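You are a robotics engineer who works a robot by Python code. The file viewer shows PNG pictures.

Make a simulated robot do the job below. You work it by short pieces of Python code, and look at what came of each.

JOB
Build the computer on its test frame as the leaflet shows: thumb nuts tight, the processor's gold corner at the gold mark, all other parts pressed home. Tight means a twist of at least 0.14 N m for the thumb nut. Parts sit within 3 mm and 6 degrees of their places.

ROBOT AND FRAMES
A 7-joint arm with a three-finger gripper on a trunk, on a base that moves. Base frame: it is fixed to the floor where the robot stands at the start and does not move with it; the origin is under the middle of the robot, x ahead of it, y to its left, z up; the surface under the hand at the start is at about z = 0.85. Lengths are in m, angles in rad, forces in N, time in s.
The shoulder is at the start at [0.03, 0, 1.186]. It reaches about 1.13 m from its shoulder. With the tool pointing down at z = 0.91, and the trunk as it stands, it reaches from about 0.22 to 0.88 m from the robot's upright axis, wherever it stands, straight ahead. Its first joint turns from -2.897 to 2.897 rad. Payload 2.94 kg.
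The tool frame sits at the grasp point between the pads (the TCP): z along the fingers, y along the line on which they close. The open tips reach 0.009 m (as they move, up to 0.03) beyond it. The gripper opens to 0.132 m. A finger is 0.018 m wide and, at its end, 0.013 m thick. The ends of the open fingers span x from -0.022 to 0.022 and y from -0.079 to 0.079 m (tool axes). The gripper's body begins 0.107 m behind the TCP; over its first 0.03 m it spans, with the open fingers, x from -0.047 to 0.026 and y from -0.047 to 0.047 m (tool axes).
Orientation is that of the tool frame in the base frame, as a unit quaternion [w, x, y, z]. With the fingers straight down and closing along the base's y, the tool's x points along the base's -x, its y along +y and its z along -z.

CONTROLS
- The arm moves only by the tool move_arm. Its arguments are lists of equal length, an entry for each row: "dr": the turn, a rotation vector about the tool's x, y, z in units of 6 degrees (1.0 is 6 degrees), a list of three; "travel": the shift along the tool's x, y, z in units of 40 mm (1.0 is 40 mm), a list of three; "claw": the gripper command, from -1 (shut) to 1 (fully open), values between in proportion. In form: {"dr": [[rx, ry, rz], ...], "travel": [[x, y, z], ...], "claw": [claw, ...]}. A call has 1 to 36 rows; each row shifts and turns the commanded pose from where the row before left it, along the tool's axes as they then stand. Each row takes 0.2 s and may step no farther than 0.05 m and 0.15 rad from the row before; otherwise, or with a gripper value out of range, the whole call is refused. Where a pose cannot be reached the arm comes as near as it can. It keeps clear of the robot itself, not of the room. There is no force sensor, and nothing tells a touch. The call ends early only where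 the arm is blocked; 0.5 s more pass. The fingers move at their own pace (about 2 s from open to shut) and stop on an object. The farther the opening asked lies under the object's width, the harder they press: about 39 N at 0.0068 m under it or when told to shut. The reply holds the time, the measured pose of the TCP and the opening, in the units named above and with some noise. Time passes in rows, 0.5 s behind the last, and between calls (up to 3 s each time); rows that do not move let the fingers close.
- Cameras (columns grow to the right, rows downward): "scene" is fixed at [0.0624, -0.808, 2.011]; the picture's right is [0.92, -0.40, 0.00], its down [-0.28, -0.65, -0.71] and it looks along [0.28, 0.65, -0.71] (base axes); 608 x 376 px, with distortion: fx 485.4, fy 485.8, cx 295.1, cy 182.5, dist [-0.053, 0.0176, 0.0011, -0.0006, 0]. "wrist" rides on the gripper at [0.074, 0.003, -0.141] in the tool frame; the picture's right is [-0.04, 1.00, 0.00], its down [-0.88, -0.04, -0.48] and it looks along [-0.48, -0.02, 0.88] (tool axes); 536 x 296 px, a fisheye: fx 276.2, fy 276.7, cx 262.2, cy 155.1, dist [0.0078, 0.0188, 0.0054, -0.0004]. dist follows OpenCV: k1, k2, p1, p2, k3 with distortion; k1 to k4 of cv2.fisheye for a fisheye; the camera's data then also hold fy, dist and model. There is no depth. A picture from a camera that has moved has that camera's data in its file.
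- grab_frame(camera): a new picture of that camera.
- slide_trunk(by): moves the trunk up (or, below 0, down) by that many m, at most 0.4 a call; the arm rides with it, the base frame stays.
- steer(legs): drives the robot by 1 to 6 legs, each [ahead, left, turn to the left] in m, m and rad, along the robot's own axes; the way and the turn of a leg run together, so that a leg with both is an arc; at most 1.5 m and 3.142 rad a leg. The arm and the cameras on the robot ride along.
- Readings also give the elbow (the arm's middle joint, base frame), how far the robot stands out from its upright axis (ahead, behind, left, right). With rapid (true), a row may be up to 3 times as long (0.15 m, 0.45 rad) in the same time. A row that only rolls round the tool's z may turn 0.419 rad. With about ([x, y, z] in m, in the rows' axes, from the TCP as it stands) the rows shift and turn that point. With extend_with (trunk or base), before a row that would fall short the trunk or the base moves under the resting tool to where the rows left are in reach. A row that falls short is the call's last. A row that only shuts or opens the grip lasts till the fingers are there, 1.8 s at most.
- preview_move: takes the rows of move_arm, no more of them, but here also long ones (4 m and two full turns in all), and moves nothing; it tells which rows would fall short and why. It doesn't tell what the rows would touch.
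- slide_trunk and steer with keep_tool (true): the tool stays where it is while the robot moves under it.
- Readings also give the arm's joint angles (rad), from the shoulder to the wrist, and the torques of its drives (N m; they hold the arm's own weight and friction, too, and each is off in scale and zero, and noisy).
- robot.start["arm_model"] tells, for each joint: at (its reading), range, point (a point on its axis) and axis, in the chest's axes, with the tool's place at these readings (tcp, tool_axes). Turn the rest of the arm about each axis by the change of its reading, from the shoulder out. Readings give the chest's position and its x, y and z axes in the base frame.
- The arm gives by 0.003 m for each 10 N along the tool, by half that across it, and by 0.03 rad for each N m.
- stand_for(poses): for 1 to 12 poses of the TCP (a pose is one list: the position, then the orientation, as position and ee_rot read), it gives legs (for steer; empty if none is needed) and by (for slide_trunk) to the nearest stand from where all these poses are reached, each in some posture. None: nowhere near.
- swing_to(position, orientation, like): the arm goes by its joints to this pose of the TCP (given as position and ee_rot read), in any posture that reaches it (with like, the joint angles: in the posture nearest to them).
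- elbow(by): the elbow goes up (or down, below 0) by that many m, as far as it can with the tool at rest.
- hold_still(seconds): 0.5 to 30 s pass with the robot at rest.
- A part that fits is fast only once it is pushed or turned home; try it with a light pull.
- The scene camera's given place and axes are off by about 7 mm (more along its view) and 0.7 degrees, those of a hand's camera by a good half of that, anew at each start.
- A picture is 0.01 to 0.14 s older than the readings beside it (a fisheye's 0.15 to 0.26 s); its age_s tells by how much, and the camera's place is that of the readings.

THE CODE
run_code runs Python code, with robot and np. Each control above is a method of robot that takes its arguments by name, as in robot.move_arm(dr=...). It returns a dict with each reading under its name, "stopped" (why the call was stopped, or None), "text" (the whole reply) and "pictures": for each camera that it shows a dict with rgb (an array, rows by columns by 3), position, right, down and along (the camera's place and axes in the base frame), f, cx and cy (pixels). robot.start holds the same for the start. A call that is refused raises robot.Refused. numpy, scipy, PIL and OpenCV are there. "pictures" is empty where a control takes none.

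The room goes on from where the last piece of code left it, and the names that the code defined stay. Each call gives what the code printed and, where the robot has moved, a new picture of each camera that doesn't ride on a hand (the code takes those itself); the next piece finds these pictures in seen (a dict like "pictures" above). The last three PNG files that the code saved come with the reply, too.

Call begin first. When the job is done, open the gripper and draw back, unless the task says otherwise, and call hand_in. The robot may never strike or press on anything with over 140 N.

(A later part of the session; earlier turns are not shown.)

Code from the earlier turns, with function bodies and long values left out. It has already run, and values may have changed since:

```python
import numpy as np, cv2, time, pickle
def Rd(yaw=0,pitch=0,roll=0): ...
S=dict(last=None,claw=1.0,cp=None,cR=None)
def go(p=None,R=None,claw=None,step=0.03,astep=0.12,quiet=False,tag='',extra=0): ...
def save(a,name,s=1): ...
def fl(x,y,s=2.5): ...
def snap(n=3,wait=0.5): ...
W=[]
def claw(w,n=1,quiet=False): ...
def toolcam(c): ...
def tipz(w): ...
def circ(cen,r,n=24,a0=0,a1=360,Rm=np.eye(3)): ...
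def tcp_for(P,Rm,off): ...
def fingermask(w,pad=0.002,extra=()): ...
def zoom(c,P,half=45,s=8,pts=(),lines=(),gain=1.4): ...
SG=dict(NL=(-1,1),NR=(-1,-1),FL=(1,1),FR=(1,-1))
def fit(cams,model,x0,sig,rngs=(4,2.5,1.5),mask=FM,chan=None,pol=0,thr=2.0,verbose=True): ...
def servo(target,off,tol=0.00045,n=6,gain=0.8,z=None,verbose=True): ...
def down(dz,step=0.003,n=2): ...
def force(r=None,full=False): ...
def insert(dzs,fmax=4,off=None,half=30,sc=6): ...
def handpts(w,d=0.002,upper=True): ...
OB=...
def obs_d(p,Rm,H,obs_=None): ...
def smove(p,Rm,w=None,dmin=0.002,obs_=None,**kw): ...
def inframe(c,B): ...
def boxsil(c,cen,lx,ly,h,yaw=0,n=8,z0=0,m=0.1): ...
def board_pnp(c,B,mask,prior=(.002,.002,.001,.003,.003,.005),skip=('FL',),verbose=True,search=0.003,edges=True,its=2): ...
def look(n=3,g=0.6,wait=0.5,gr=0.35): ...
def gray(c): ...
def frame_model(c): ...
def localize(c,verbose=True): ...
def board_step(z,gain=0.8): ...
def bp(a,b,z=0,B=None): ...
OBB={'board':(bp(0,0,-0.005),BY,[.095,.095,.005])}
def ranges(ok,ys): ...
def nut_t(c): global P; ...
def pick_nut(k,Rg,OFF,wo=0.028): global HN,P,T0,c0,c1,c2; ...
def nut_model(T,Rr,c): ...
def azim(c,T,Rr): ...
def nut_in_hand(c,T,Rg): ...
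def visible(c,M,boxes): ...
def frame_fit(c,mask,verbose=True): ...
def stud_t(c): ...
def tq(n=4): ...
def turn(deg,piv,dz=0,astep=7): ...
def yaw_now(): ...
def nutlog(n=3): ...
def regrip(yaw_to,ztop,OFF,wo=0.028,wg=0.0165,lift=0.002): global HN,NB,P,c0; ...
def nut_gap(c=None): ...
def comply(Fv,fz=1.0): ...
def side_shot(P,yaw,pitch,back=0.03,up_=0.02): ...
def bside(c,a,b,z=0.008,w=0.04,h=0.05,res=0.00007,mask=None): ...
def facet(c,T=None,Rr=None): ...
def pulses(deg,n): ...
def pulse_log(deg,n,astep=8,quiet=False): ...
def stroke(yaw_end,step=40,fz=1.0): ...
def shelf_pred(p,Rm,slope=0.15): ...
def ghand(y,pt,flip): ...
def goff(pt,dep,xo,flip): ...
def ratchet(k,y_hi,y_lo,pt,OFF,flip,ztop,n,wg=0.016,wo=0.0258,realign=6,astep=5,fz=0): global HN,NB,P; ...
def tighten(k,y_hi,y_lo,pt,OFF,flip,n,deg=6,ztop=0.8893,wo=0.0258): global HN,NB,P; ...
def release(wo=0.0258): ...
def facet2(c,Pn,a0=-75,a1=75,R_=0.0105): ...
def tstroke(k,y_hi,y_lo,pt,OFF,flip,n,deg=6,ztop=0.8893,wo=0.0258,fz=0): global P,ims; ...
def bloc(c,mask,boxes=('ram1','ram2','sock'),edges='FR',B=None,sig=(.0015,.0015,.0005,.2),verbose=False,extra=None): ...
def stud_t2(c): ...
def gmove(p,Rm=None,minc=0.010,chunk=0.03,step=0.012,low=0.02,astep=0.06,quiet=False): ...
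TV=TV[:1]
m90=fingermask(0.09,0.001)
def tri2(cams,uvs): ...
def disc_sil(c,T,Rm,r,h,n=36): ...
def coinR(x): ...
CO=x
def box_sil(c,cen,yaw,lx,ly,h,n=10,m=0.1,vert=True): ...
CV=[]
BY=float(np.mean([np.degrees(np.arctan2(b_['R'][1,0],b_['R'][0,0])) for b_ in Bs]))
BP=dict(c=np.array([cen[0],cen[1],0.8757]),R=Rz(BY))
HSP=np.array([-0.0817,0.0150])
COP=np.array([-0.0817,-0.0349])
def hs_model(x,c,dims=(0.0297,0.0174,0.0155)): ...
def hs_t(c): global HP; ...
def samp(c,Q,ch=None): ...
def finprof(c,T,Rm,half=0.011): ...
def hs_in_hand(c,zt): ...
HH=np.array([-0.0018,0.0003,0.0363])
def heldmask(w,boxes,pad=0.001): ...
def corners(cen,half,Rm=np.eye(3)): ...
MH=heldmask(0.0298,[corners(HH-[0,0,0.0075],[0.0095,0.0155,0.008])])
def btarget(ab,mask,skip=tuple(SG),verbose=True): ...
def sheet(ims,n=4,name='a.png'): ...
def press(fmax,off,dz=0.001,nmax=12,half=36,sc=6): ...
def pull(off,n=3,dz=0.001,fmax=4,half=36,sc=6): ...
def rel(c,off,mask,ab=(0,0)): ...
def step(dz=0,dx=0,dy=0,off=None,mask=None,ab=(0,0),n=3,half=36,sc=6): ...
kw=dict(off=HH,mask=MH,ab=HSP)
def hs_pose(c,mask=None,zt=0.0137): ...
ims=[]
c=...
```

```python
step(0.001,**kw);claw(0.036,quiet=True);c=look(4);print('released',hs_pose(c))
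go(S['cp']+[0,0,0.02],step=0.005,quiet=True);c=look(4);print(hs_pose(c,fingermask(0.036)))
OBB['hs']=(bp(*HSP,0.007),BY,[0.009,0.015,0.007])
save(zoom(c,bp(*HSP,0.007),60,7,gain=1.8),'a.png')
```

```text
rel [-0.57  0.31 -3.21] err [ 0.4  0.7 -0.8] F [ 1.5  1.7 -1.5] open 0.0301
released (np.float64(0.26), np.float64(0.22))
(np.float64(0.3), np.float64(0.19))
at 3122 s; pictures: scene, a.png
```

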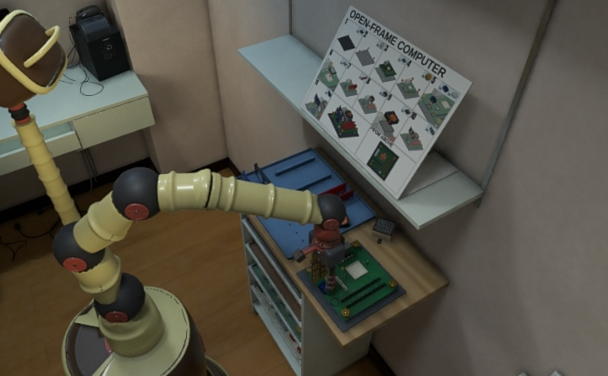

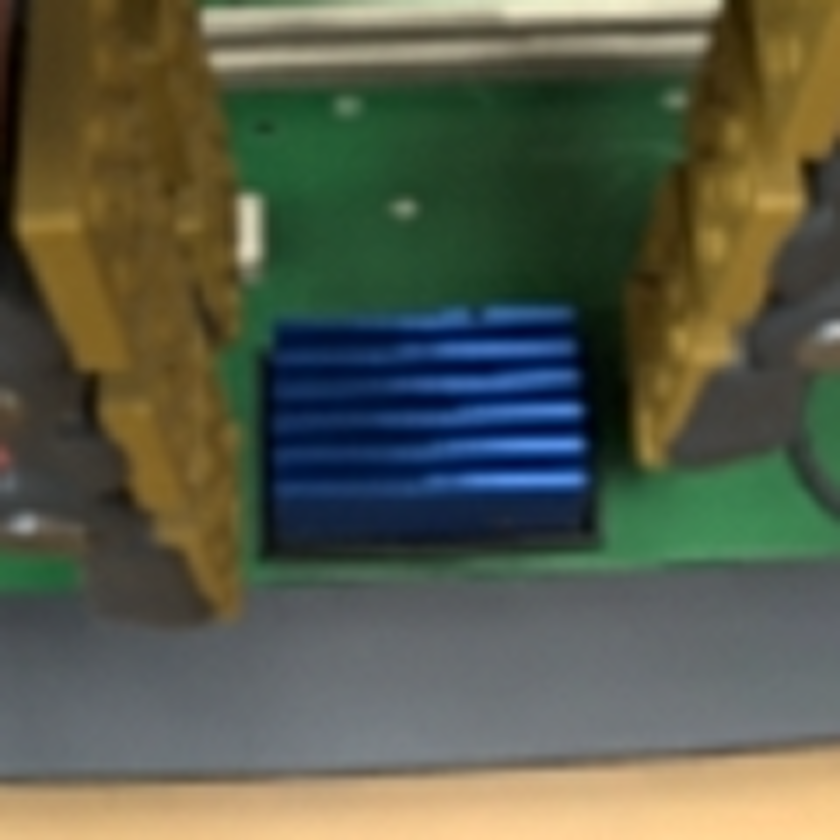

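```python
print(tipz(0.0),tipz(0.004),tipz(0.02))
TIP=np.array([0,0,0.029]);Rm=Rd(BY,0)
go(tcp_for(bp(*HSP,0.0137+0.008),Rm,TIP),Rm,quiet=True);claw(0.003,quiet=True);look()
m0=fingermask(0.003,0.002)
c,ok=servo(btarget(HSP,m0),TIP,tol=0.0006,z=0.8757+0.0137+0.004,n=3)
ims=[];kt=dict(off=TIP,mask=m0,ab=HSP)
for i in range(10):
    c=step(0.0015 if i<4 else 0.0025,**kt)
    if c['F'][2]>19: break
go(S['cp']+[0,0,0.016],step=0.004,quiet=True);claw(0.036,quiet=True);c=look(4);print(hs_pose(c,fingermask(0.036)))
sheet(ims)
```

```text
0.027 0.027375 0.02875
   z 0.8751 yaw hand-board 0.04  servo d [-0.19 -0.4  -4.47]
   z 0.8750 yaw hand-board -0.02  servo d [ 0.07  0.17 -0.79]
rel [-0.08  0.12 17.62] err [ 0.1  0.1 -0.3] F [ 0.1  0.  -0.3] open 0.0034
rel [-0.2  -0.13 16.19] err [ 0.4  0.  -0.9] F [-0.2  0.1  0.2] open 0.0034
rel [-0.21  0.16 14.71] err [ 0.1 -0.1  0.9] F [-0.4 -0.1 -0. ] open 0.0034
rel [-0.5  -0.41 13.12] err [-0.2  0.3 -0.1] F [-0.3  0.   0.2] open 0.0034
rel [-0.45 -0.25 12.97] err [-0.2  0.5  2.3] F [-2.6  0.3  6.1] open 0.0027
rel [-0.45  0.73 12.81] err [-0.4  0.5  5.2] F [-4.3  2.4 10.1] open 0.0
rel [-0.02  0.9  12.35] err [-0.   1.   7.1] F [-7.9  3.2 16.3] open 0.0
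rel [-0.02  0.95 12.3 ] err [0.2 0.7 9.3] F [-6.8  2.7 22.1] open 0.0
(np.float64(0.18), np.float64(0.34))
at 3136 s; pictures: scene, a.png
```

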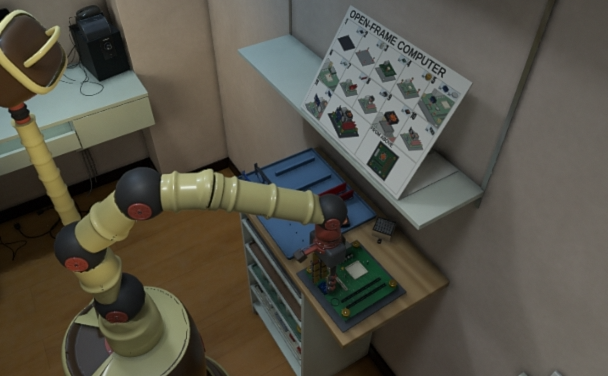

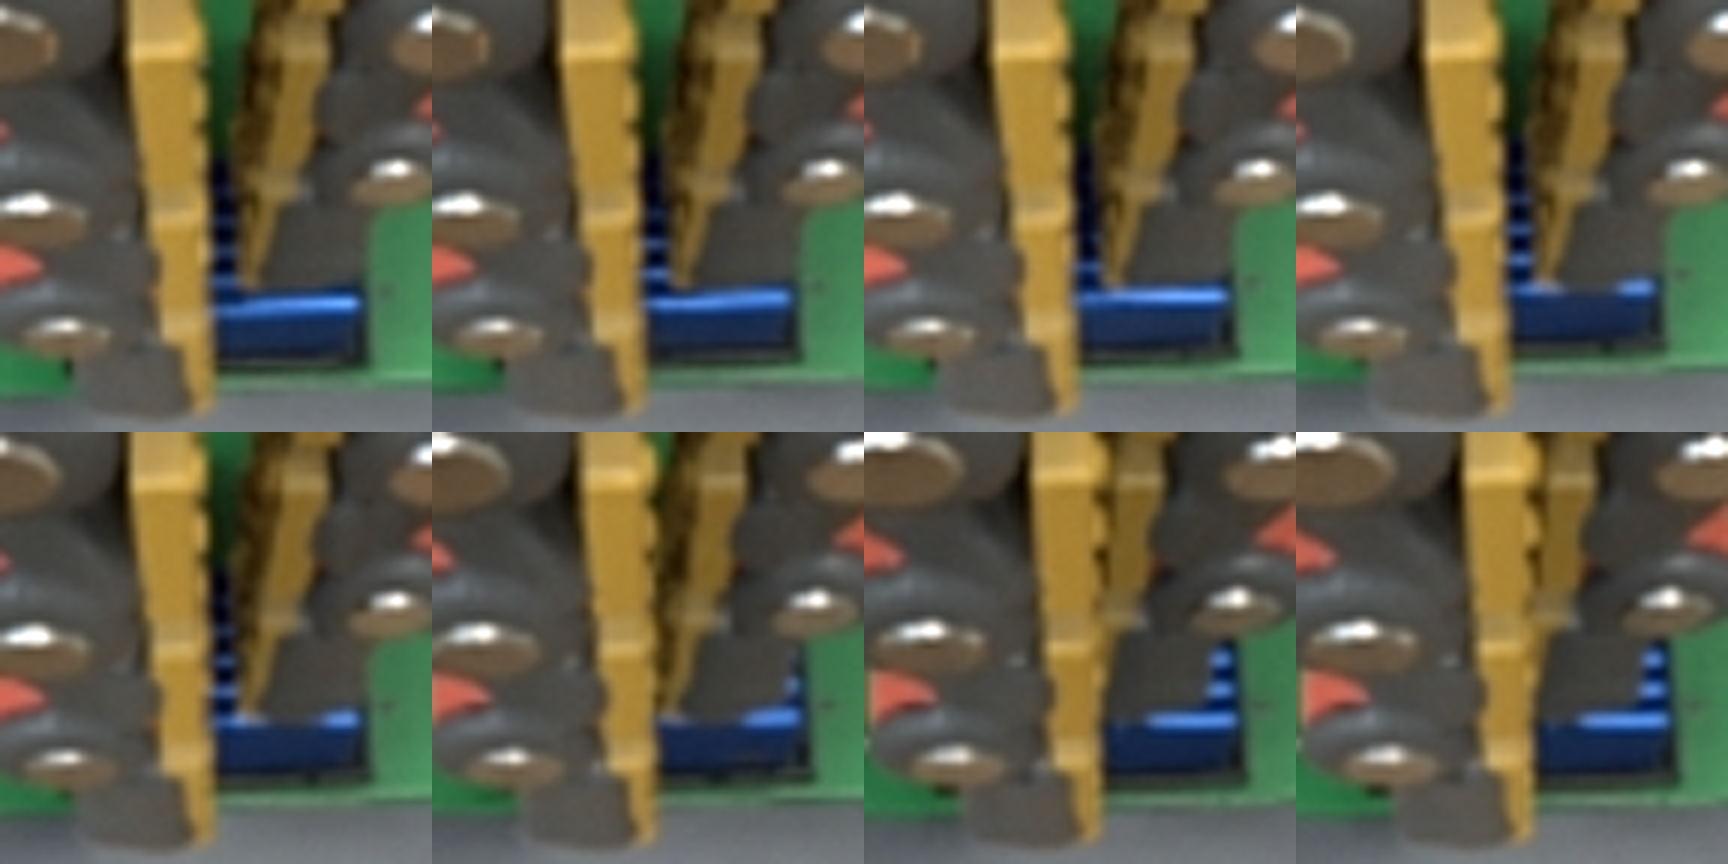

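```python
m36=fingermask(0.036,0.001);MH2=heldmask(0.036,[corners(HH-[0,0,0.0075],[0.0095,0.0155,0.008])])
c,ok=servo(btarget(HSP+[-0.0006,0.0004],MH2),HH,tol=0.0004,z=0.8757+0.012,n=2)
go(S['cp']+[0,0,-0.009],step=0.004,quiet=True)
c,ok=servo(btarget(HSP+[-0.0006,0.0004],MH2),HH,tol=0.0004,z=0.8757-0.0005,n=4);print(hs_pose(c,MH2))
claw(0.028,quiet=True);ims=[];c=step(0,**kw);z0=c['q'][2];print('      part',hs_pose(c))
for i in range(4):
    c=step(-0.0006,**kw);print('      part',hs_pose(c))
    if c['F'][2]<-2.5 or c['q'][2]>z0+0.5: break
```

```text
z 0.8752 yaw hand-board 0.01  servo d [-2.3  -0.5   0.34]
   z 0.8752 yaw hand-board 0.06  servo d [-0.65 -0.19  0.02]
   z 0.8761 yaw hand-board 0.09  servo d [ 0.58  0.42 -3.38]
   z 0.8759 yaw hand-board 0.12  servo d [ 0.58  0.15 -0.63]
   z 0.8757 yaw hand-board 0.08  servo d [-0.59  0.2   0.23]
   z 0.8756 yaw hand-board 0.12  servo d [-0.54  0.26  0.31]
(np.float64(0.16), np.float64(0.31))
rel [-0.82  0.29  0.29] err [-1.  -0.3  0.3] F [-0.7 -1.   2.1] open 0.03
      part (np.float64(0.26), np.float64(0.04))
rel [-0.82  0.32  0.23] err [-0.9 -0.2 -0.4] F [-0.9 -2.1 -0.7] open 0.03
      part (np.float64(0.24), np.float64(0.13))
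rel [-0.78  0.32  0.19] err [-0.9 -0.2 -0.9] F [-0.6 -2.6 -2.9] open 0.03
      part (np.float64(0.26), np.float64(0.07))
at 3147 s; pictures: scene
```

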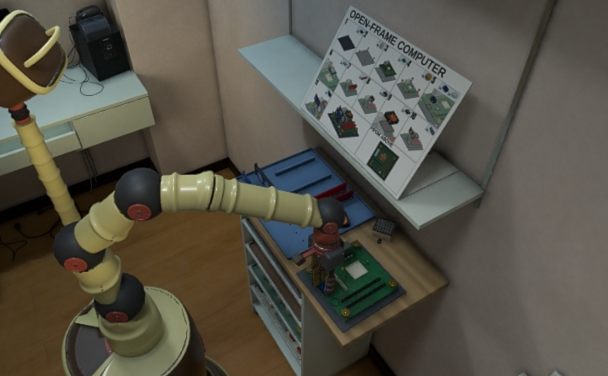

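```python
step(0.001,**kw);claw(0.036,quiet=True);c=look(3);print(hs_pose(c,MH2))
go(S['cp']+[0,0,0.06],step=0.01,quiet=True)
VV=[TV[0],TV[2],TV[3],CV[0],CV[1],CV[2]]
def cpu_model(x,c):
    # substrate: centre, top z, yaw, size, thickness ; lid: size, top z
    M=[boxsil(c,x[:2],x[4],x[4],x[5],x[3],10,x[2]-x[5])]
    M.append(boxsil(c,x[:2],x[6],x[6],x[7]-x[2],x[3],8,x[2]))
    return np.vstack(M)
T,e_=tri2([TV[0],TV[2],TV[3],CV[0]],[fl(917,551),fl(803,286),fl(918,609),fl(990,648)]);print(T,e_)
x=fit(VV,cpu_model,[*T[:2],T[2]-0.003,6.8,0.041,0.0016,0.031,T[2]],[.002,.002,.002,2,.002,.0005,.002,.002],mask=m90,rngs=(3,2,1.5))
CPU=x
sheet([zoom(c,x[:3],36,7,gain=1.8,pts=cpu_model(x,c)[:,:3]) for c in VV],3)
```

```text
rel [-0.83  0.33  0.28] err [-0.9 -0.2  0.1] F [-1.3 -2.2 -0.5] open 0.03
(np.float64(0.14), np.float64(-0.15))
[0.4952 0.1309 0.8692] [0.48, 0.84, 1.46, 2.38]
fit [0.4959, 0.1312, 0.8653, 7.0141, 0.0392, 0.0031, 0.0297, 0.8694] n 372 med 0.32
at 3151 s; pictures: scene, a.png
```

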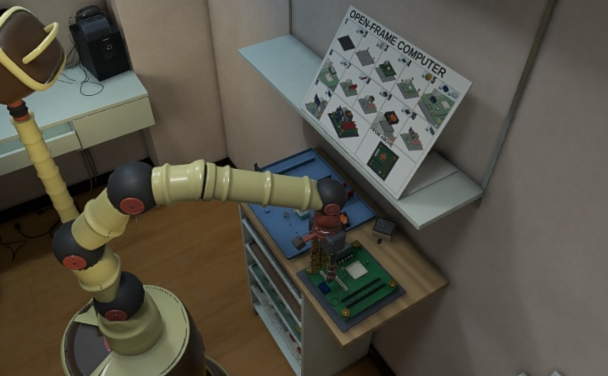

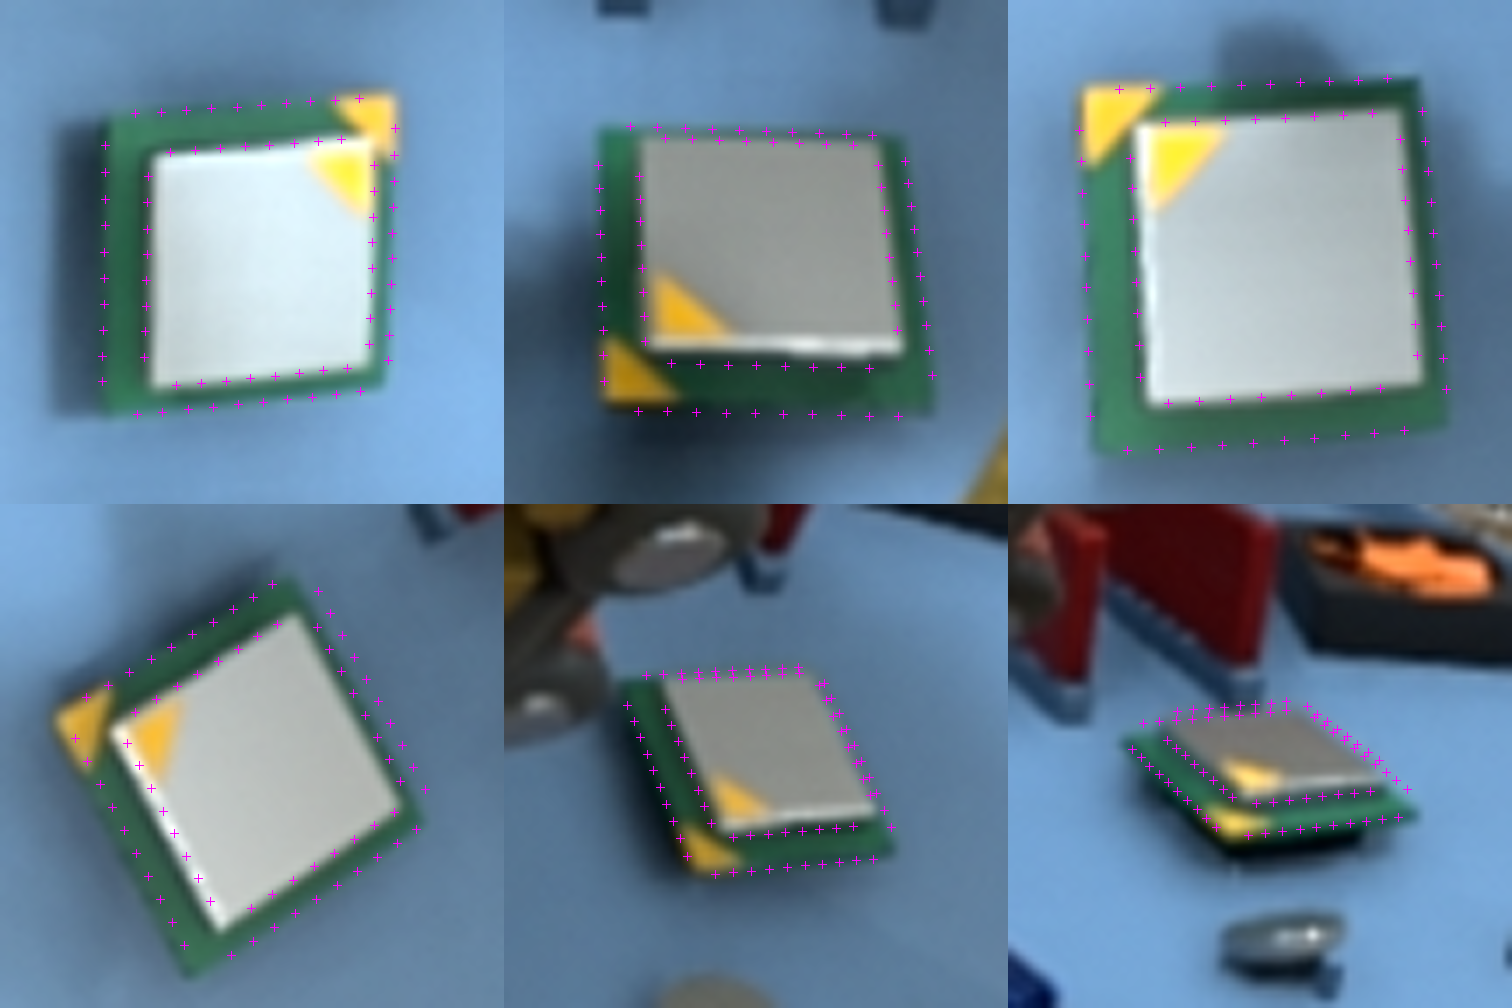

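```python
OB['cpu']=([*CPU[:2],0.862],7,[0.020,0.020,0.0075]);OB['ped']=([0.3984,0.1895,0.857],6.8,[0.006,0.006,0.003]);OB['peg3']=([0.4390,0.1435,0.857],0,[0.0015,0.0015,0.003])
ob={q:v for q,v in OB.items() if q!='coin'}
Rg=Rd(25,0);Cm=CO[:3]-coinR(CO)[:,2]*0.0016;print(Cm)
gmove([0.43,0.0,0.965],Rd(15,0),chunk=0.15,step=0.03,astep=0.12)
gmove([*Cm[:2],0.94],Rg,chunk=0.15,step=0.03,astep=0.12);claw(0.028,quiet=True);look()
smove([*Cm[:2],0.90],Rg,obs_=ob,chunk=0.1);m28=fingermask(0.028,0.001)
print(obs_d(np.array([*Cm[:2],0.8548+0.029]),Rg,handpts(0.028),{q:v for q,v in ob.items() if q!='floor'}))
CX=CO.copy()
def coin_t(c):
    global CX
    x=fit([c],lambda x,c:disc_sil(c,np.array([x[0],x[1],CX[2]]),coinR(CX),0.0099,0.0025),CX[:2],[.001,.001],mask=m28,chan=[1,0,-1],rngs=(3,2,1.5),verbose=False)
    CX[:2]=x;return CX[:3]-coinR(CX)[:,2]*0.0016
OFF=np.array([0,0.0004,0.029])
c,ok=servo(coin_t,OFF,tol=0.0006,z=0.868,n=3);print(CX)
save(zoom(c,CX[:3],40,9,gain=1.8,pts=disc_sil(c,CX[:3],coinR(CX),0.0099,0.0025)[:,:3]),'a.png')
```

```text
[0.4493 0.1484 0.8595]
gmove min clear 0.071   q [0.0, -0.206, 0.771, 1.326, -0.002, 1.243, -0.264] elbow [0.0188, 0.0018, 1.3252] chest z 0.9403 shelf clear 0.071
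gmove min clear 0.033   q [-0.267, -0.087, 0.75, 1.251, -0.002, 1.222, -0.164] elbow [0.0552, 0.0403, 1.3106] chest z 0.9356 shelf clear 0.033
fingers 8.2 mm from cpu; gmove min clear 0.042   q [-0.265, -0.08, 0.789, 1.281, 0.005, 1.143, -0.168] elbow [0.0636, 0.0419, 1.3026] chest z 0.9356 shelf clear 0.042
(np.float64(0.00723443352908907), 'cpu')
  servo d [-0.12 -0.52 -3.  ]
  servo d [ 0.07  0.14 -0.93]
[  0.4493   0.1484   0.8609 -10.8566  23.3915   0.0097   0.0021]
at 3160 s; pictures: scene, a.png
```

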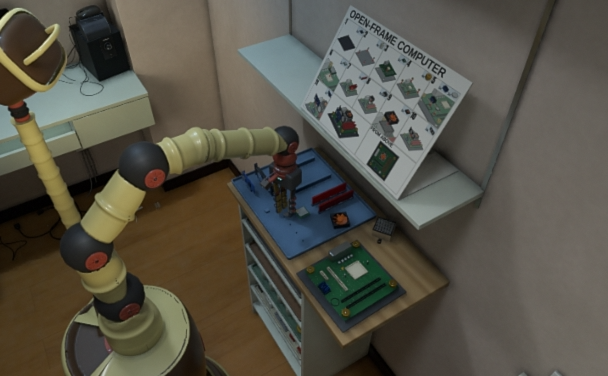

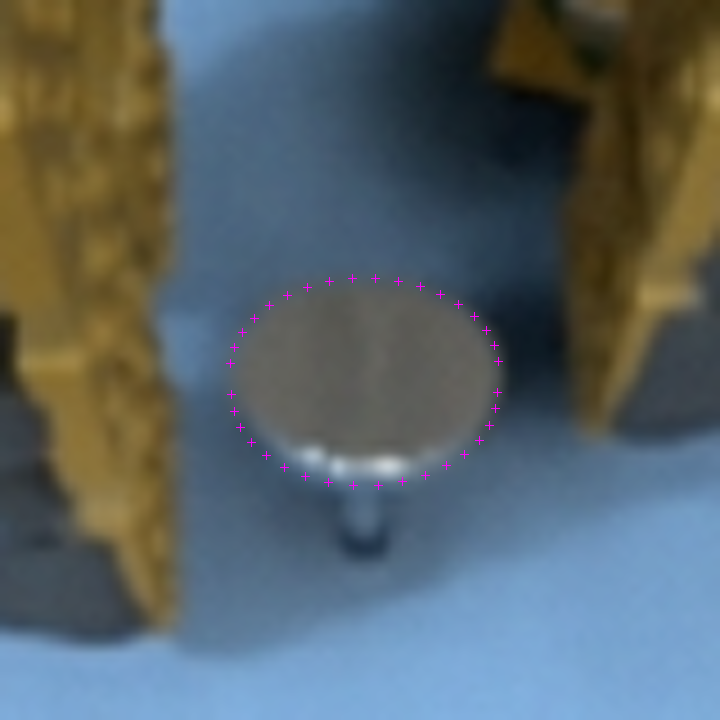

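```python
go(S['cp']+[0,0,-0.009],step=0.004,quiet=True)
c0,ok=servo(coin_t,OFF,tol=0.0006,z=0.8553,n=4);print(CX,c0['F'])
TC=c0['tR'].T@(CX[:3]-c0['tp']);print(TC)
claw(0.017);c1=look(4);print(c1['F'])
go(S['cp']+[0,0,0.012],step=0.004,quiet=True);c2=look(6);print(c2['F'],c2['r']['opening'])
sheet([zoom(toolcam(c),TC,30,8,gain=2) for c in(c0,c1,c2)],3)
```

```text
servo d [ 0.11 -0.81 -4.72]
  servo d [-0.69  0.16 -0.41]
  servo d [-0.07 -0.25 -0.12]
[  0.4493   0.1481   0.8609 -10.8566  23.3915   0.0097   0.0021] [0.0687 0.1991 0.4354]
[-0.0006  0.0002  0.0235]
claw 0.0170 t=3164 p [0.4484 0.1484 0.8855] open 0.0194  err mm [-0.5  0.8  1.1] deg [-0.09  0.04 -0.02] 
[-0.3898 -0.0447  0.044 ]
[-0.3751 -0.0043  0.5904] 0.0194
at 3166 s; pictures: scene, a.png
```

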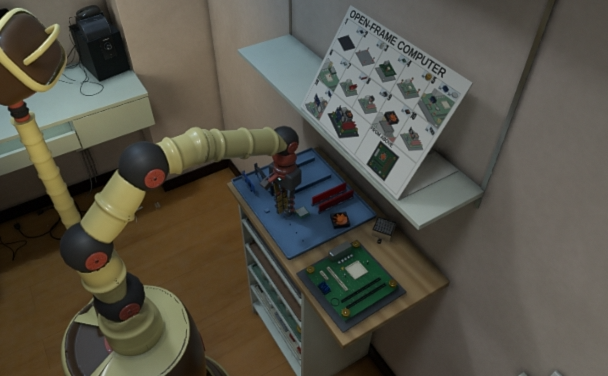

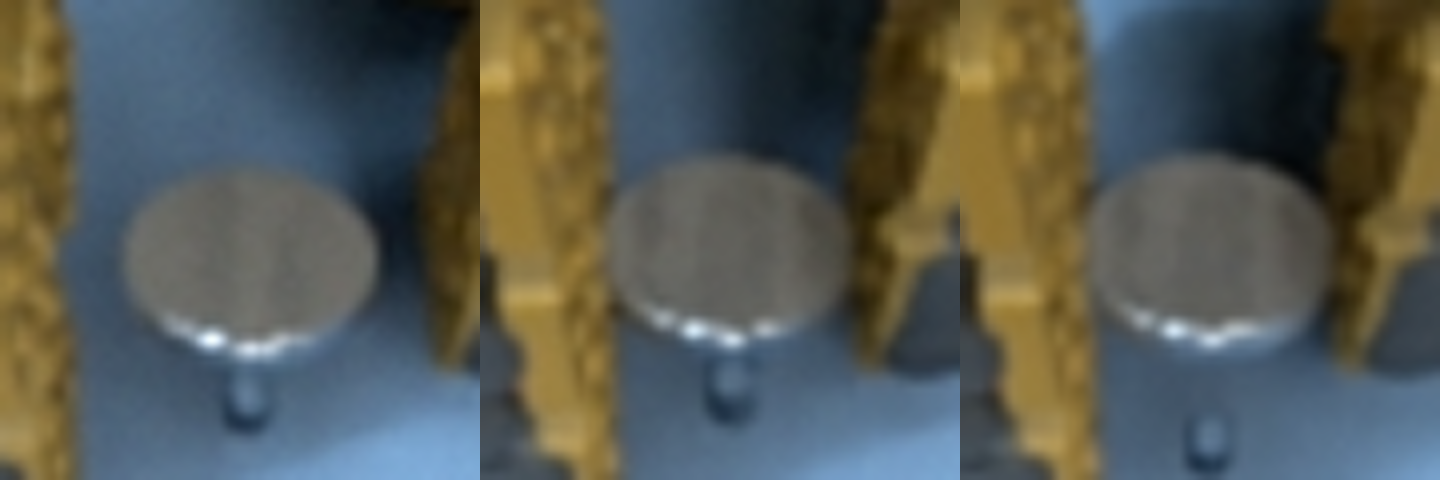

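```python
Q=np.array([0.410,0.085,0.8553]);Rg=Rd(10,0);del OB['coin']
print(obs_d(tcp_for(Q,Rg,OFF),Rg,handpts(0.028),{q:v for q,v in OB.items() if q!='floor'}))
go(S['cp']+[0,0,0.012],quiet=True)
gmove(tcp_for(Q+[0,0,0.024],Rg,OFF),Rg,chunk=0.1);look()
go(tcp_for(Q+[0,0,0.004],Rg,OFF),step=0.005,quiet=True);look()
go(tcp_for(Q+[0,0,0.001],Rg,OFF),step=0.003,quiet=True);look();ims=[]
insert([0.0007,0.0007],fmax=1.5,off=OFF)
claw(0.0235,quiet=True);c=look(6,wait=1.0);ims.append(zoom(toolcam(c),OFF,30,6,gain=2));sheet(ims,3)
```

```text
(np.float64(0.01030219610917364), 'rimN')
gmove min clear 0.083   q [-0.168, -0.213, 0.808, 1.417, 0.0, 1.127, -0.012] elbow [0.0192, 0.0152, 1.3171] chest z 0.936 shelf clear 0.083
  err [ 1.  -0.6  0.2] F [-1.6 -0.3  2.3] t7 -0.03 open 0.0194 z 0.8553
contact
at 3175 s; pictures: scene, a.png
```

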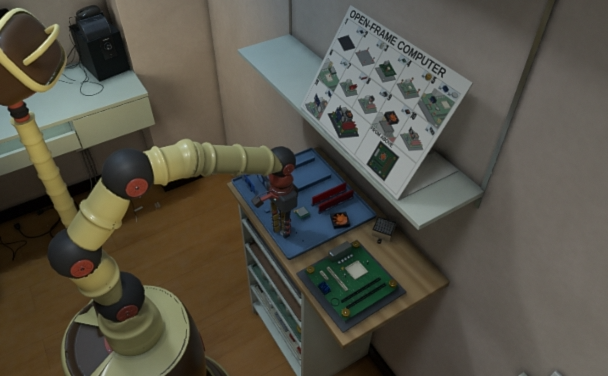

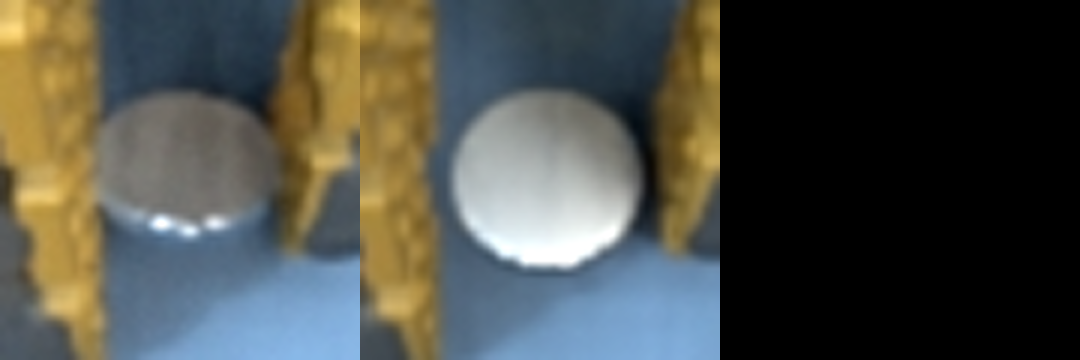

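```python
m235=fingermask(0.0235,0.0005)
CF=np.array([0.409,0.085,0.8572])
def flat_model(x,c,z=None): return circ(np.array([x[0],x[1],CF[2] if z is None else z]),x[2],36)
def coinf_t(c):
    x=fit([c],flat_model,[*CF[:2],0.0098],[.002,.002,.0003],mask=m235,rngs=(4,2.5,1.5),chan=[1,0.3,-0.3],verbose=False);CF[:2]=x[:2];S['r']=x[2];return CF.copy()
go(S['cp']+[0,0,0.001],quiet=True)
c,ok=servo(coinf_t,OFF,tol=0.0004,z=0.8555,n=4);print(CF,S['r'])
ims=[];insert([0.0006]*5,fmax=1.8,off=OFF);c=snap(4);coinf_t(c);print(c['tR'].T@(CF-c['tp']))
save(zoom(c,CF,30,10,gain=1.5,pts=flat_model([*CF[:2],S['r']],c)[:,:3]),'a.png')
```

```text
servo d [ 0.57  0.53 -0.21]
  servo d [ 0.23 -0.    0.15]
[0.4109 0.0846 0.8572] 0.00993736174957097
  err [ 0.3 -0.3  0.1] F [-0.5 -0.2  0.1] t7 -0.01 open 0.0237 z 0.8548
  err [ 0.3 -0.3  0.7] F [-0.4 -0.   0.5] t7 -0.03 open 0.0237 z 0.8548
  err [0.2 0.3 0.2] F [-0.2  0.  -0.3] t7 -0.03 open 0.0237 z 0.8538
  err [0.6 0.3 0.7] F [-0.8  0.2  1.5] t7 0.01 open 0.0237 z 0.8537
  err [ 0.1 -0.2  1.2] F [-0.3 -0.4  3.7] t7 0.04 open 0.0232 z 0.8536
contact
[ 0.0006 -0.      0.0254]
at 3182 s; pictures: scene, a.png
```

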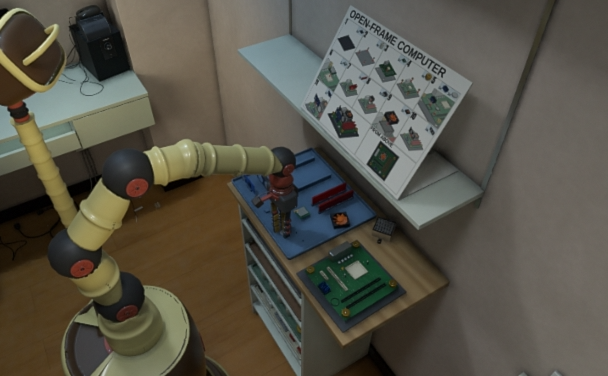

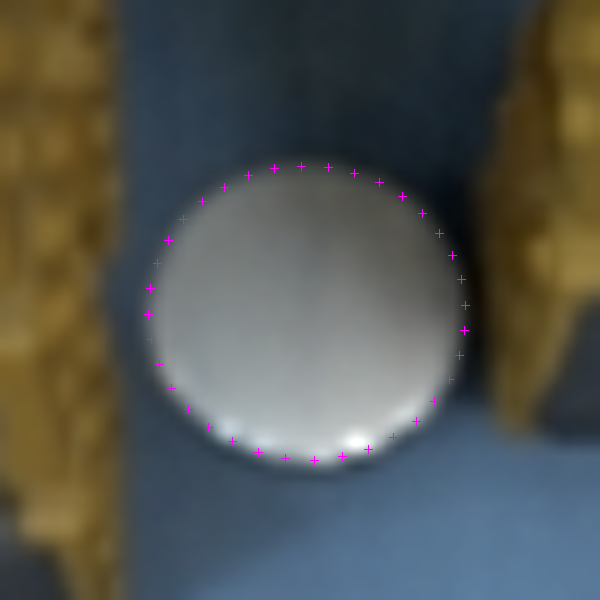

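```python
c=down(-0.0013);print(c['tp'][2]-0.029)
claw(0.0165);c1=look(4);print(c1['F'],c1['tp'][2]-0.029)
go(S['cp']+[0,0,0.008],step=0.003,quiet=True);c2=look(6);print(c2['F'],c2['r']['opening'])
m195=fingermask(0.0195,0.0003)
def coin_in_hand(c,zt):
    tc=toolcam(c);return fit([tc],lambda x,c:np.vstack([circ(np.array([x[0],x[1],zt]),x[2],14,-55,55),circ(np.array([x[0],x[1],zt]),x[2],14,125,235)]),[0,0.0003,0.0099],[.002,.001,.0003],mask=None,rngs=(3,2,1.5),chan=[1,0.3,-0.3])
for c in (c1,c2): x=coin_in_hand(c,0.0260)
sheet([zoom(toolcam(c),OFF,30,8,gain=1.6,pts=circ(np.array([x[0],x[1],0.026]),x[2])[:,:3]) for c in(c1,c2)],2)
```

```text
err [-0.   0.9  0.9] F [-0.4  0.   0.3] t7 0.0 open 0.0238 0.8545567115665058
claw 0.0165 t=3184 p [0.4121 0.0838 0.8825] open 0.0192  err mm [ 1.3 -0.5 -0.2] deg [-0.14  0.17  0.03] 
[0.2767 0.0607 0.0799] 0.8536062427271603
[ 0.1788  0.1488 -0.0707] 0.0192
fit [0.0003, 0.0005, 0.01] n 28 med 0.10
fit [0.0003, 0.0005, 0.0101] n 27 med 0.12
at 3186 s; pictures: scene, a.png
```

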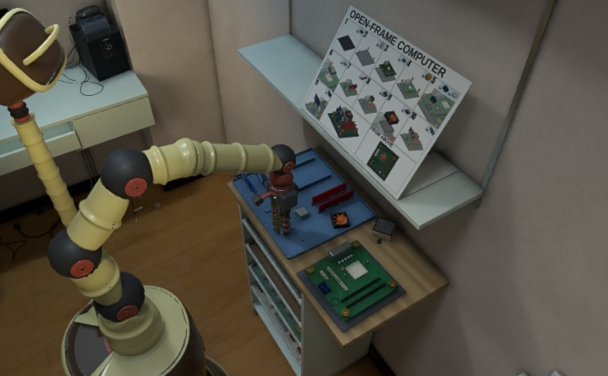

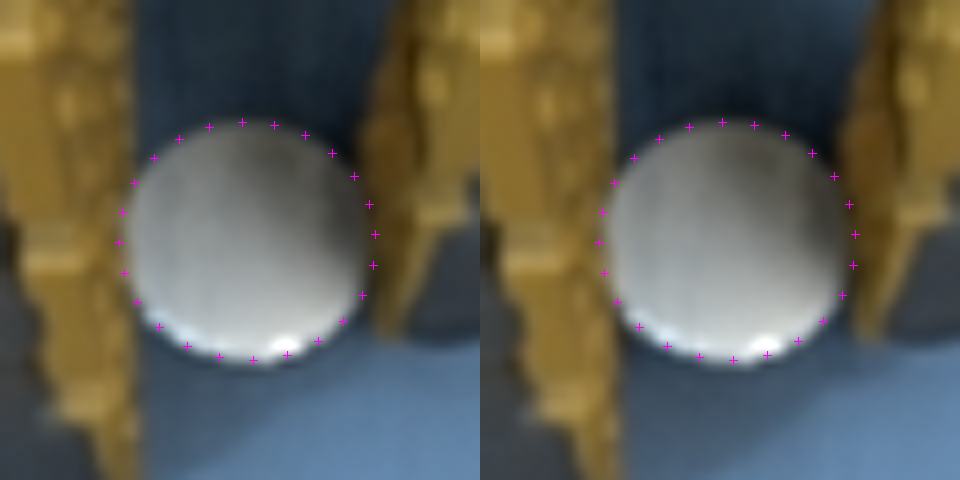

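```python
HC=np.array([0.0002,0.0005,0.0292])
MC=heldmask(0.0192,[corners(HC-[0,0,0.0016],[0.0103,0.0103,0.002])])
go(S['cp']+[0,0,0.06],step=0.015,quiet=True)
Rm=Rd(BY,0);T=bp(*COP)
gmove(tcp_for(T+[0,0,0.055],Rm,HC),Rm,chunk=0.2,step=0.02);look()
gmove(tcp_for(T+[0.016,0.003,0.02],Rm,HC),Rm);c=look(6)
B_=board_pnp(c,BP,MC,skip=tuple(SG),edges='NFLR');cb=inframe(c,B_)
coin_in_hand(c,0.026)
a1=zoom(cb,np.array([*COP,0.002]),36,9,gain=2.0,pts=np.vstack([circ(np.array([*COP,0.0022]),r_,16)[:,:3] for r_ in(0.0106,0.0121)]))
c,ok=servo(btarget(COP,MC),HC,tol=0.0003,z=0.8757+0.005,n=5)
c=look(6);print(rel(c,HC,MC,COP));B_=board_pnp(c,BP,MC,skip=tuple(SG),edges='NFLR');cb=inframe(c,B_)
a2=zoom(cb,np.array([*COP,0.002]),36,9,gain=2.0,pts=np.vstack([circ(np.array([*COP,0.0022]),r_,16)[:,:3] for r_ in(0.0106,0.0121)]))
sheet([a1,a2],2)
```

```text
gmove min clear 0.085   q [0.387, -0.044, 0.681, 1.25, 0.005, 1.25, -0.543] elbow [0.056, -0.0566, 1.3172] chest z 0.9397 shelf clear 0.088
gmove min clear 0.072   q [0.368, 0.003, 0.7, 1.239, 0.005, 1.194, -0.525] elbow [0.0772, -0.0651, 1.3066] chest z 0.9397 shelf clear 0.072
board d mm [ 0.28 -0.65 -0.42] deg [-0.02  0.03 -0.04] blobs 8 med 0.57
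fit [0.0002, 0.0004, 0.0101] n 28 med 0.12
   z 0.8755 yaw hand-board -0.34  servo d [-16.15  -3.59 -15.69]
   z 0.8763 yaw hand-board -0.33  servo d [-3.96 -0.59 -3.38]
   z 0.8757 yaw hand-board -0.27  servo d [-0.52  0.39 -0.57]
   z 0.8758 yaw hand-board -0.34  servo d [ 0.41 -0.19  0.21]
   z 0.8756 yaw hand-board -0.31  servo d [ 0.43 -0.11  0.31]
[ 0.4119 -0.6006  5.3637]
board d mm [0.75 0.69 0.07] deg [-0.06  0.1  -0.13] blobs 7 med 0.81
at 3200 s; pictures: scene, a.png
```

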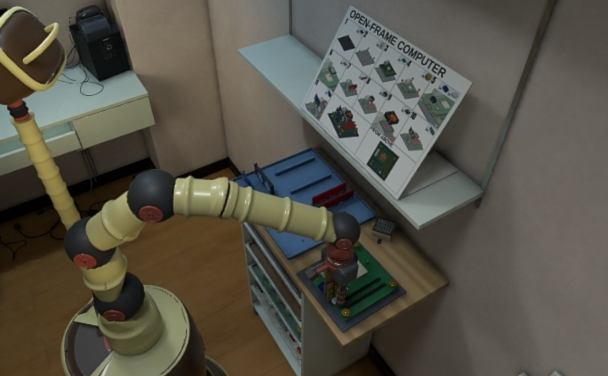

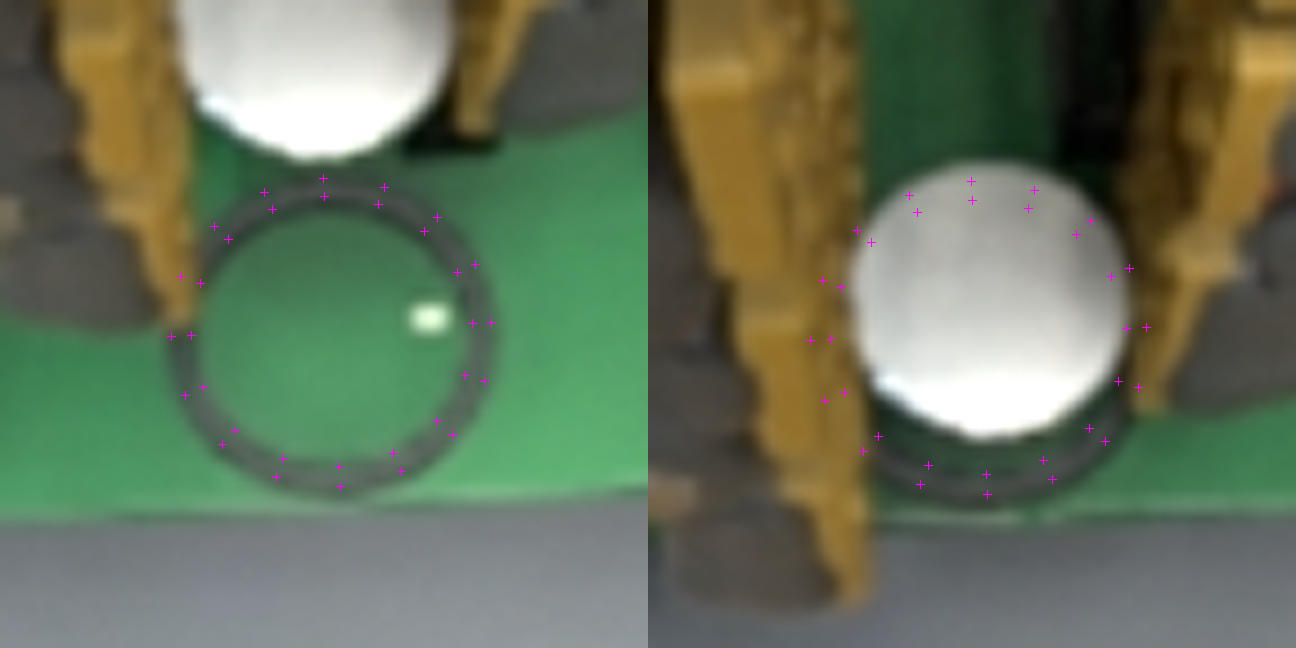

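```python
def align(kw,z,tol=0.2,n=8,g=0.7,tgt=(0,0),fmax=3):
    "trim by picture: held point to (tgt, z) mm in board axes"
    c=step(0,**kw)
    for i in range(n):
        q=c['q'];ex,ey,ez=tgt[0]-q[0],tgt[1]-q[1],q[2]-z
        if max(abs(ex),abs(ey))<tol and abs(ez)<0.6: return c,True
        if c['F'][2]>fmax: return c,False
        c=step(ez*0.8e-3,ex*g*1e-3,ey*g*1e-3,**kw)
    return c,False
kc=dict(off=HC,mask=MC,ab=COP);ims=[]
c,ok=align(kc,3.1,tgt=(-0.05,0));print(ok);sheet(ims[-4:])
```

```text
rel [ 0.47 -0.61  5.38] err [0.5 0.  0.5] F [-0.4  0.1  0.2] open 0.0192
rel [1.15 0.31 3.54] err [ 0.5  0.7 -0.7] F [-0.5  0.2  0.2] open 0.0192
rel [-0.14  0.08  2.65] err [ 0.6  0.3 -0.8] F [-0.2 -0.   0. ] open 0.0192
True
at 3203 s; pictures: scene, a.png
```

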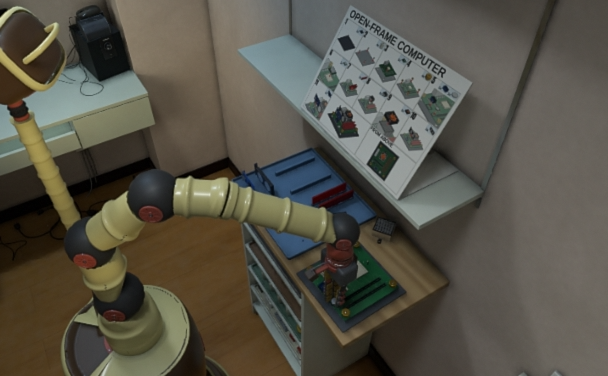

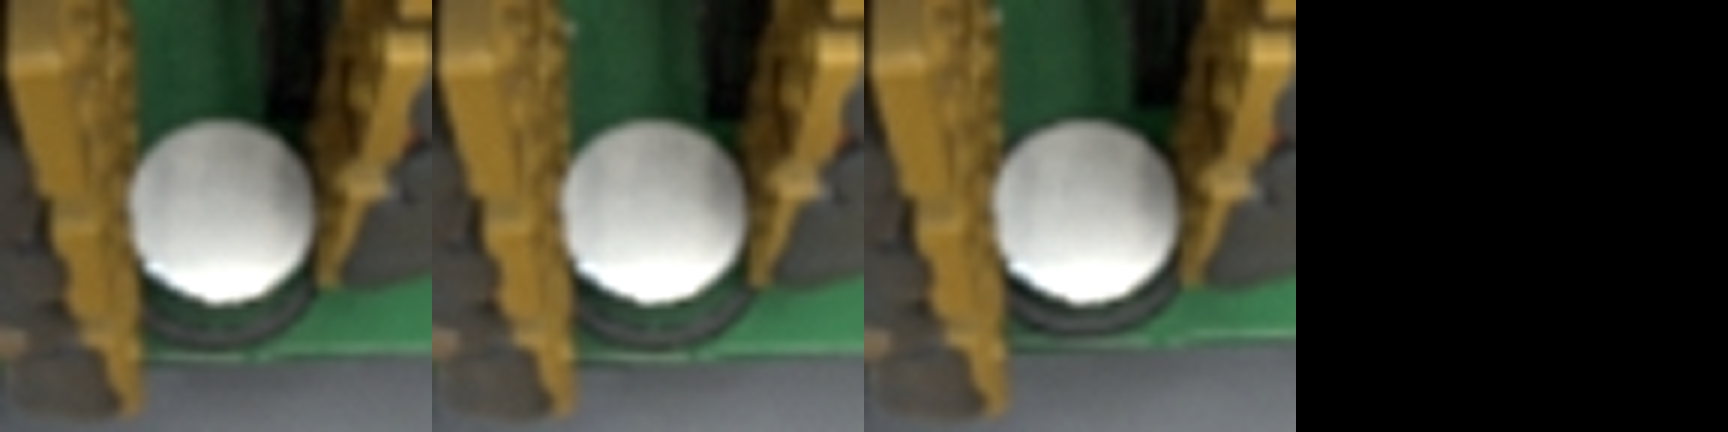

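```python
ims=[]
for i in range(6):
    c=step(0.0006,**kc)
    if c['F'][2]>1.8 or abs(c['q'][0])>0.55 or abs(c['q'][1])>0.55: break
sheet(ims,3)
```

```text
rel [-0.13  0.02  2.75] err [ 0.5  0.3 -0.2] F [-0.4  0.2  0.1] open 0.0192
rel [-0.86  0.46  1.87] err [-0.7  0.3 -0.8] F [0.1 0.3 0.1] open 0.0192
at 3205 s; pictures: scene, a.png
```

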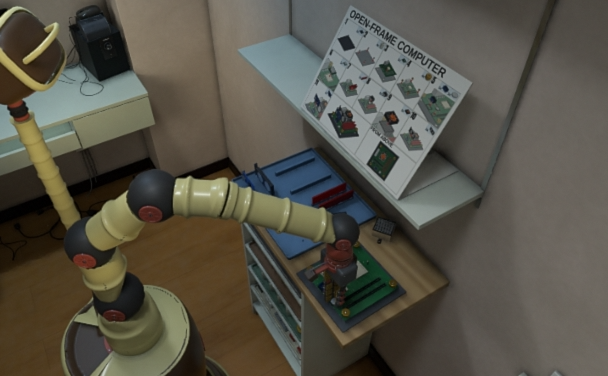

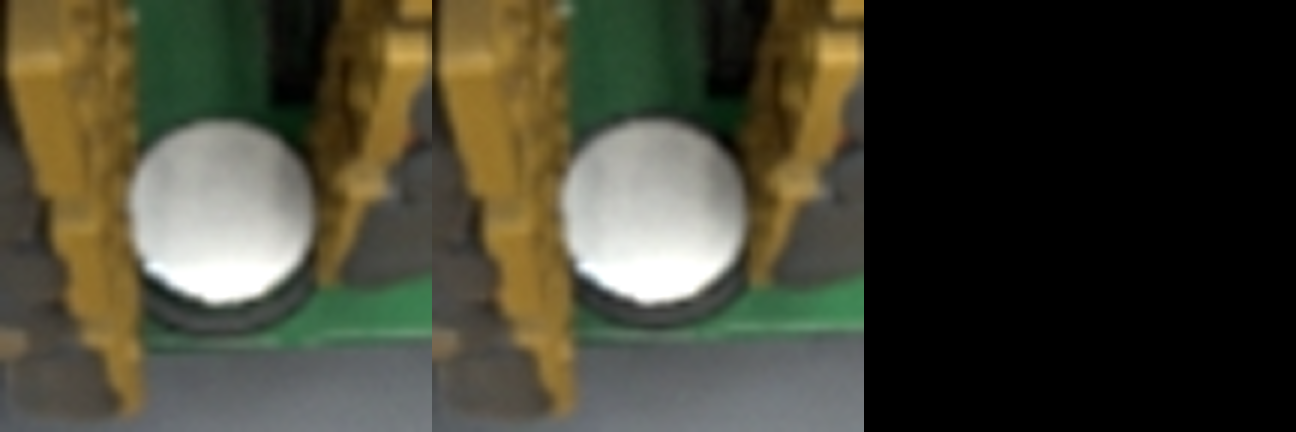

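```python
ims=[]
c,ok=align(kc,1.8,tol=0.25,g=0.6);print(ok)
for i in range(5):
    q=c['q'];c=step(0.0005,-q[0]*0.4e-3,-q[1]*0.4e-3,**kc)
    if c['F'][2]>1.8: break
sheet(ims[-6:],3)
```

```text
rel [-0.89  0.48  1.83] err [-0.7  0.3 -0.8] F [-0.2  0.1  0.1] open 0.0192
rel [ 0.05 -0.1   1.62] err [ 1.1 -1.  -0.4] F [-0.1  0.3 -0.1] open 0.0192
True
rel [ 0.08 -0.24  1.68] err [ 1.1 -1.   0.2] F [-0.3  0.  -0. ] open 0.0192
rel [-0.6   0.32  1.37] err [-1.3 -0.   0.4] F [-1.1  0.2  2.2] open 0.0192
at 3209 s; pictures: scene, a.png
```

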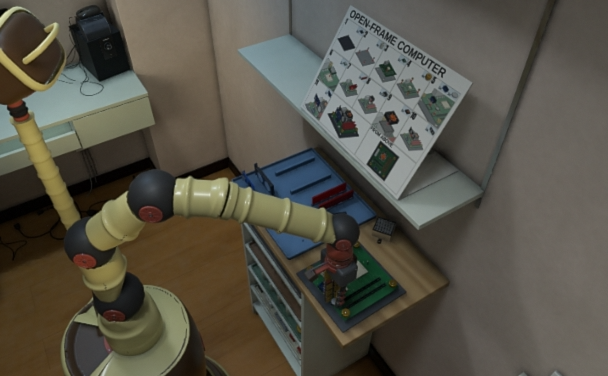

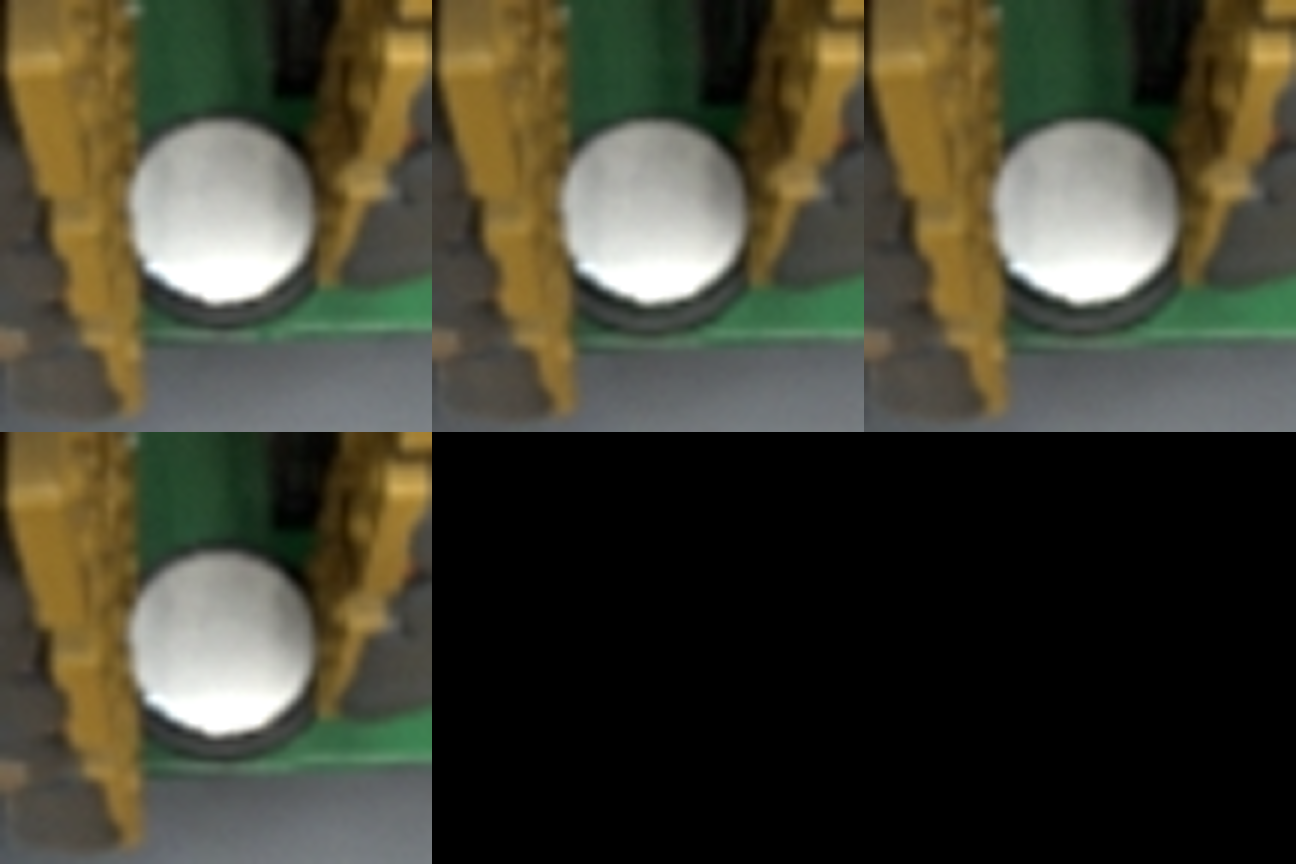

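```python
ims=[]
c=step(0,0.0004,-0.0002,**kc)
for i in range(4):
    q=c['q']
    if max(abs(q[0]),abs(q[1]))<0.25: break
    c=step(0,-q[0]*0.6e-3,-q[1]*0.6e-3,**kc)
c=step(0.0005,**kc)
sheet(ims[-6:],3)
```

```text
rel [-0.64  0.28  1.41] err [-1.7  0.1  0.4] F [-1.   0.5  2.4] open 0.0192
rel [ 0.23 -0.29  1.56] err [-0.5 -0.9 -0.3] F [-0.9  0.2  2.1] open 0.0192
rel [ 0.24 -0.25  1.51] err [-0.3 -1.1 -0.3] F [-0.8  0.3  2.7] open 0.0192
rel [ 0.21 -0.25  1.56] err [-0.3 -1.1  0.2] F [-0.3  0.2  2.2] open 0.0192
at 3212 s; pictures: scene, a.png
```

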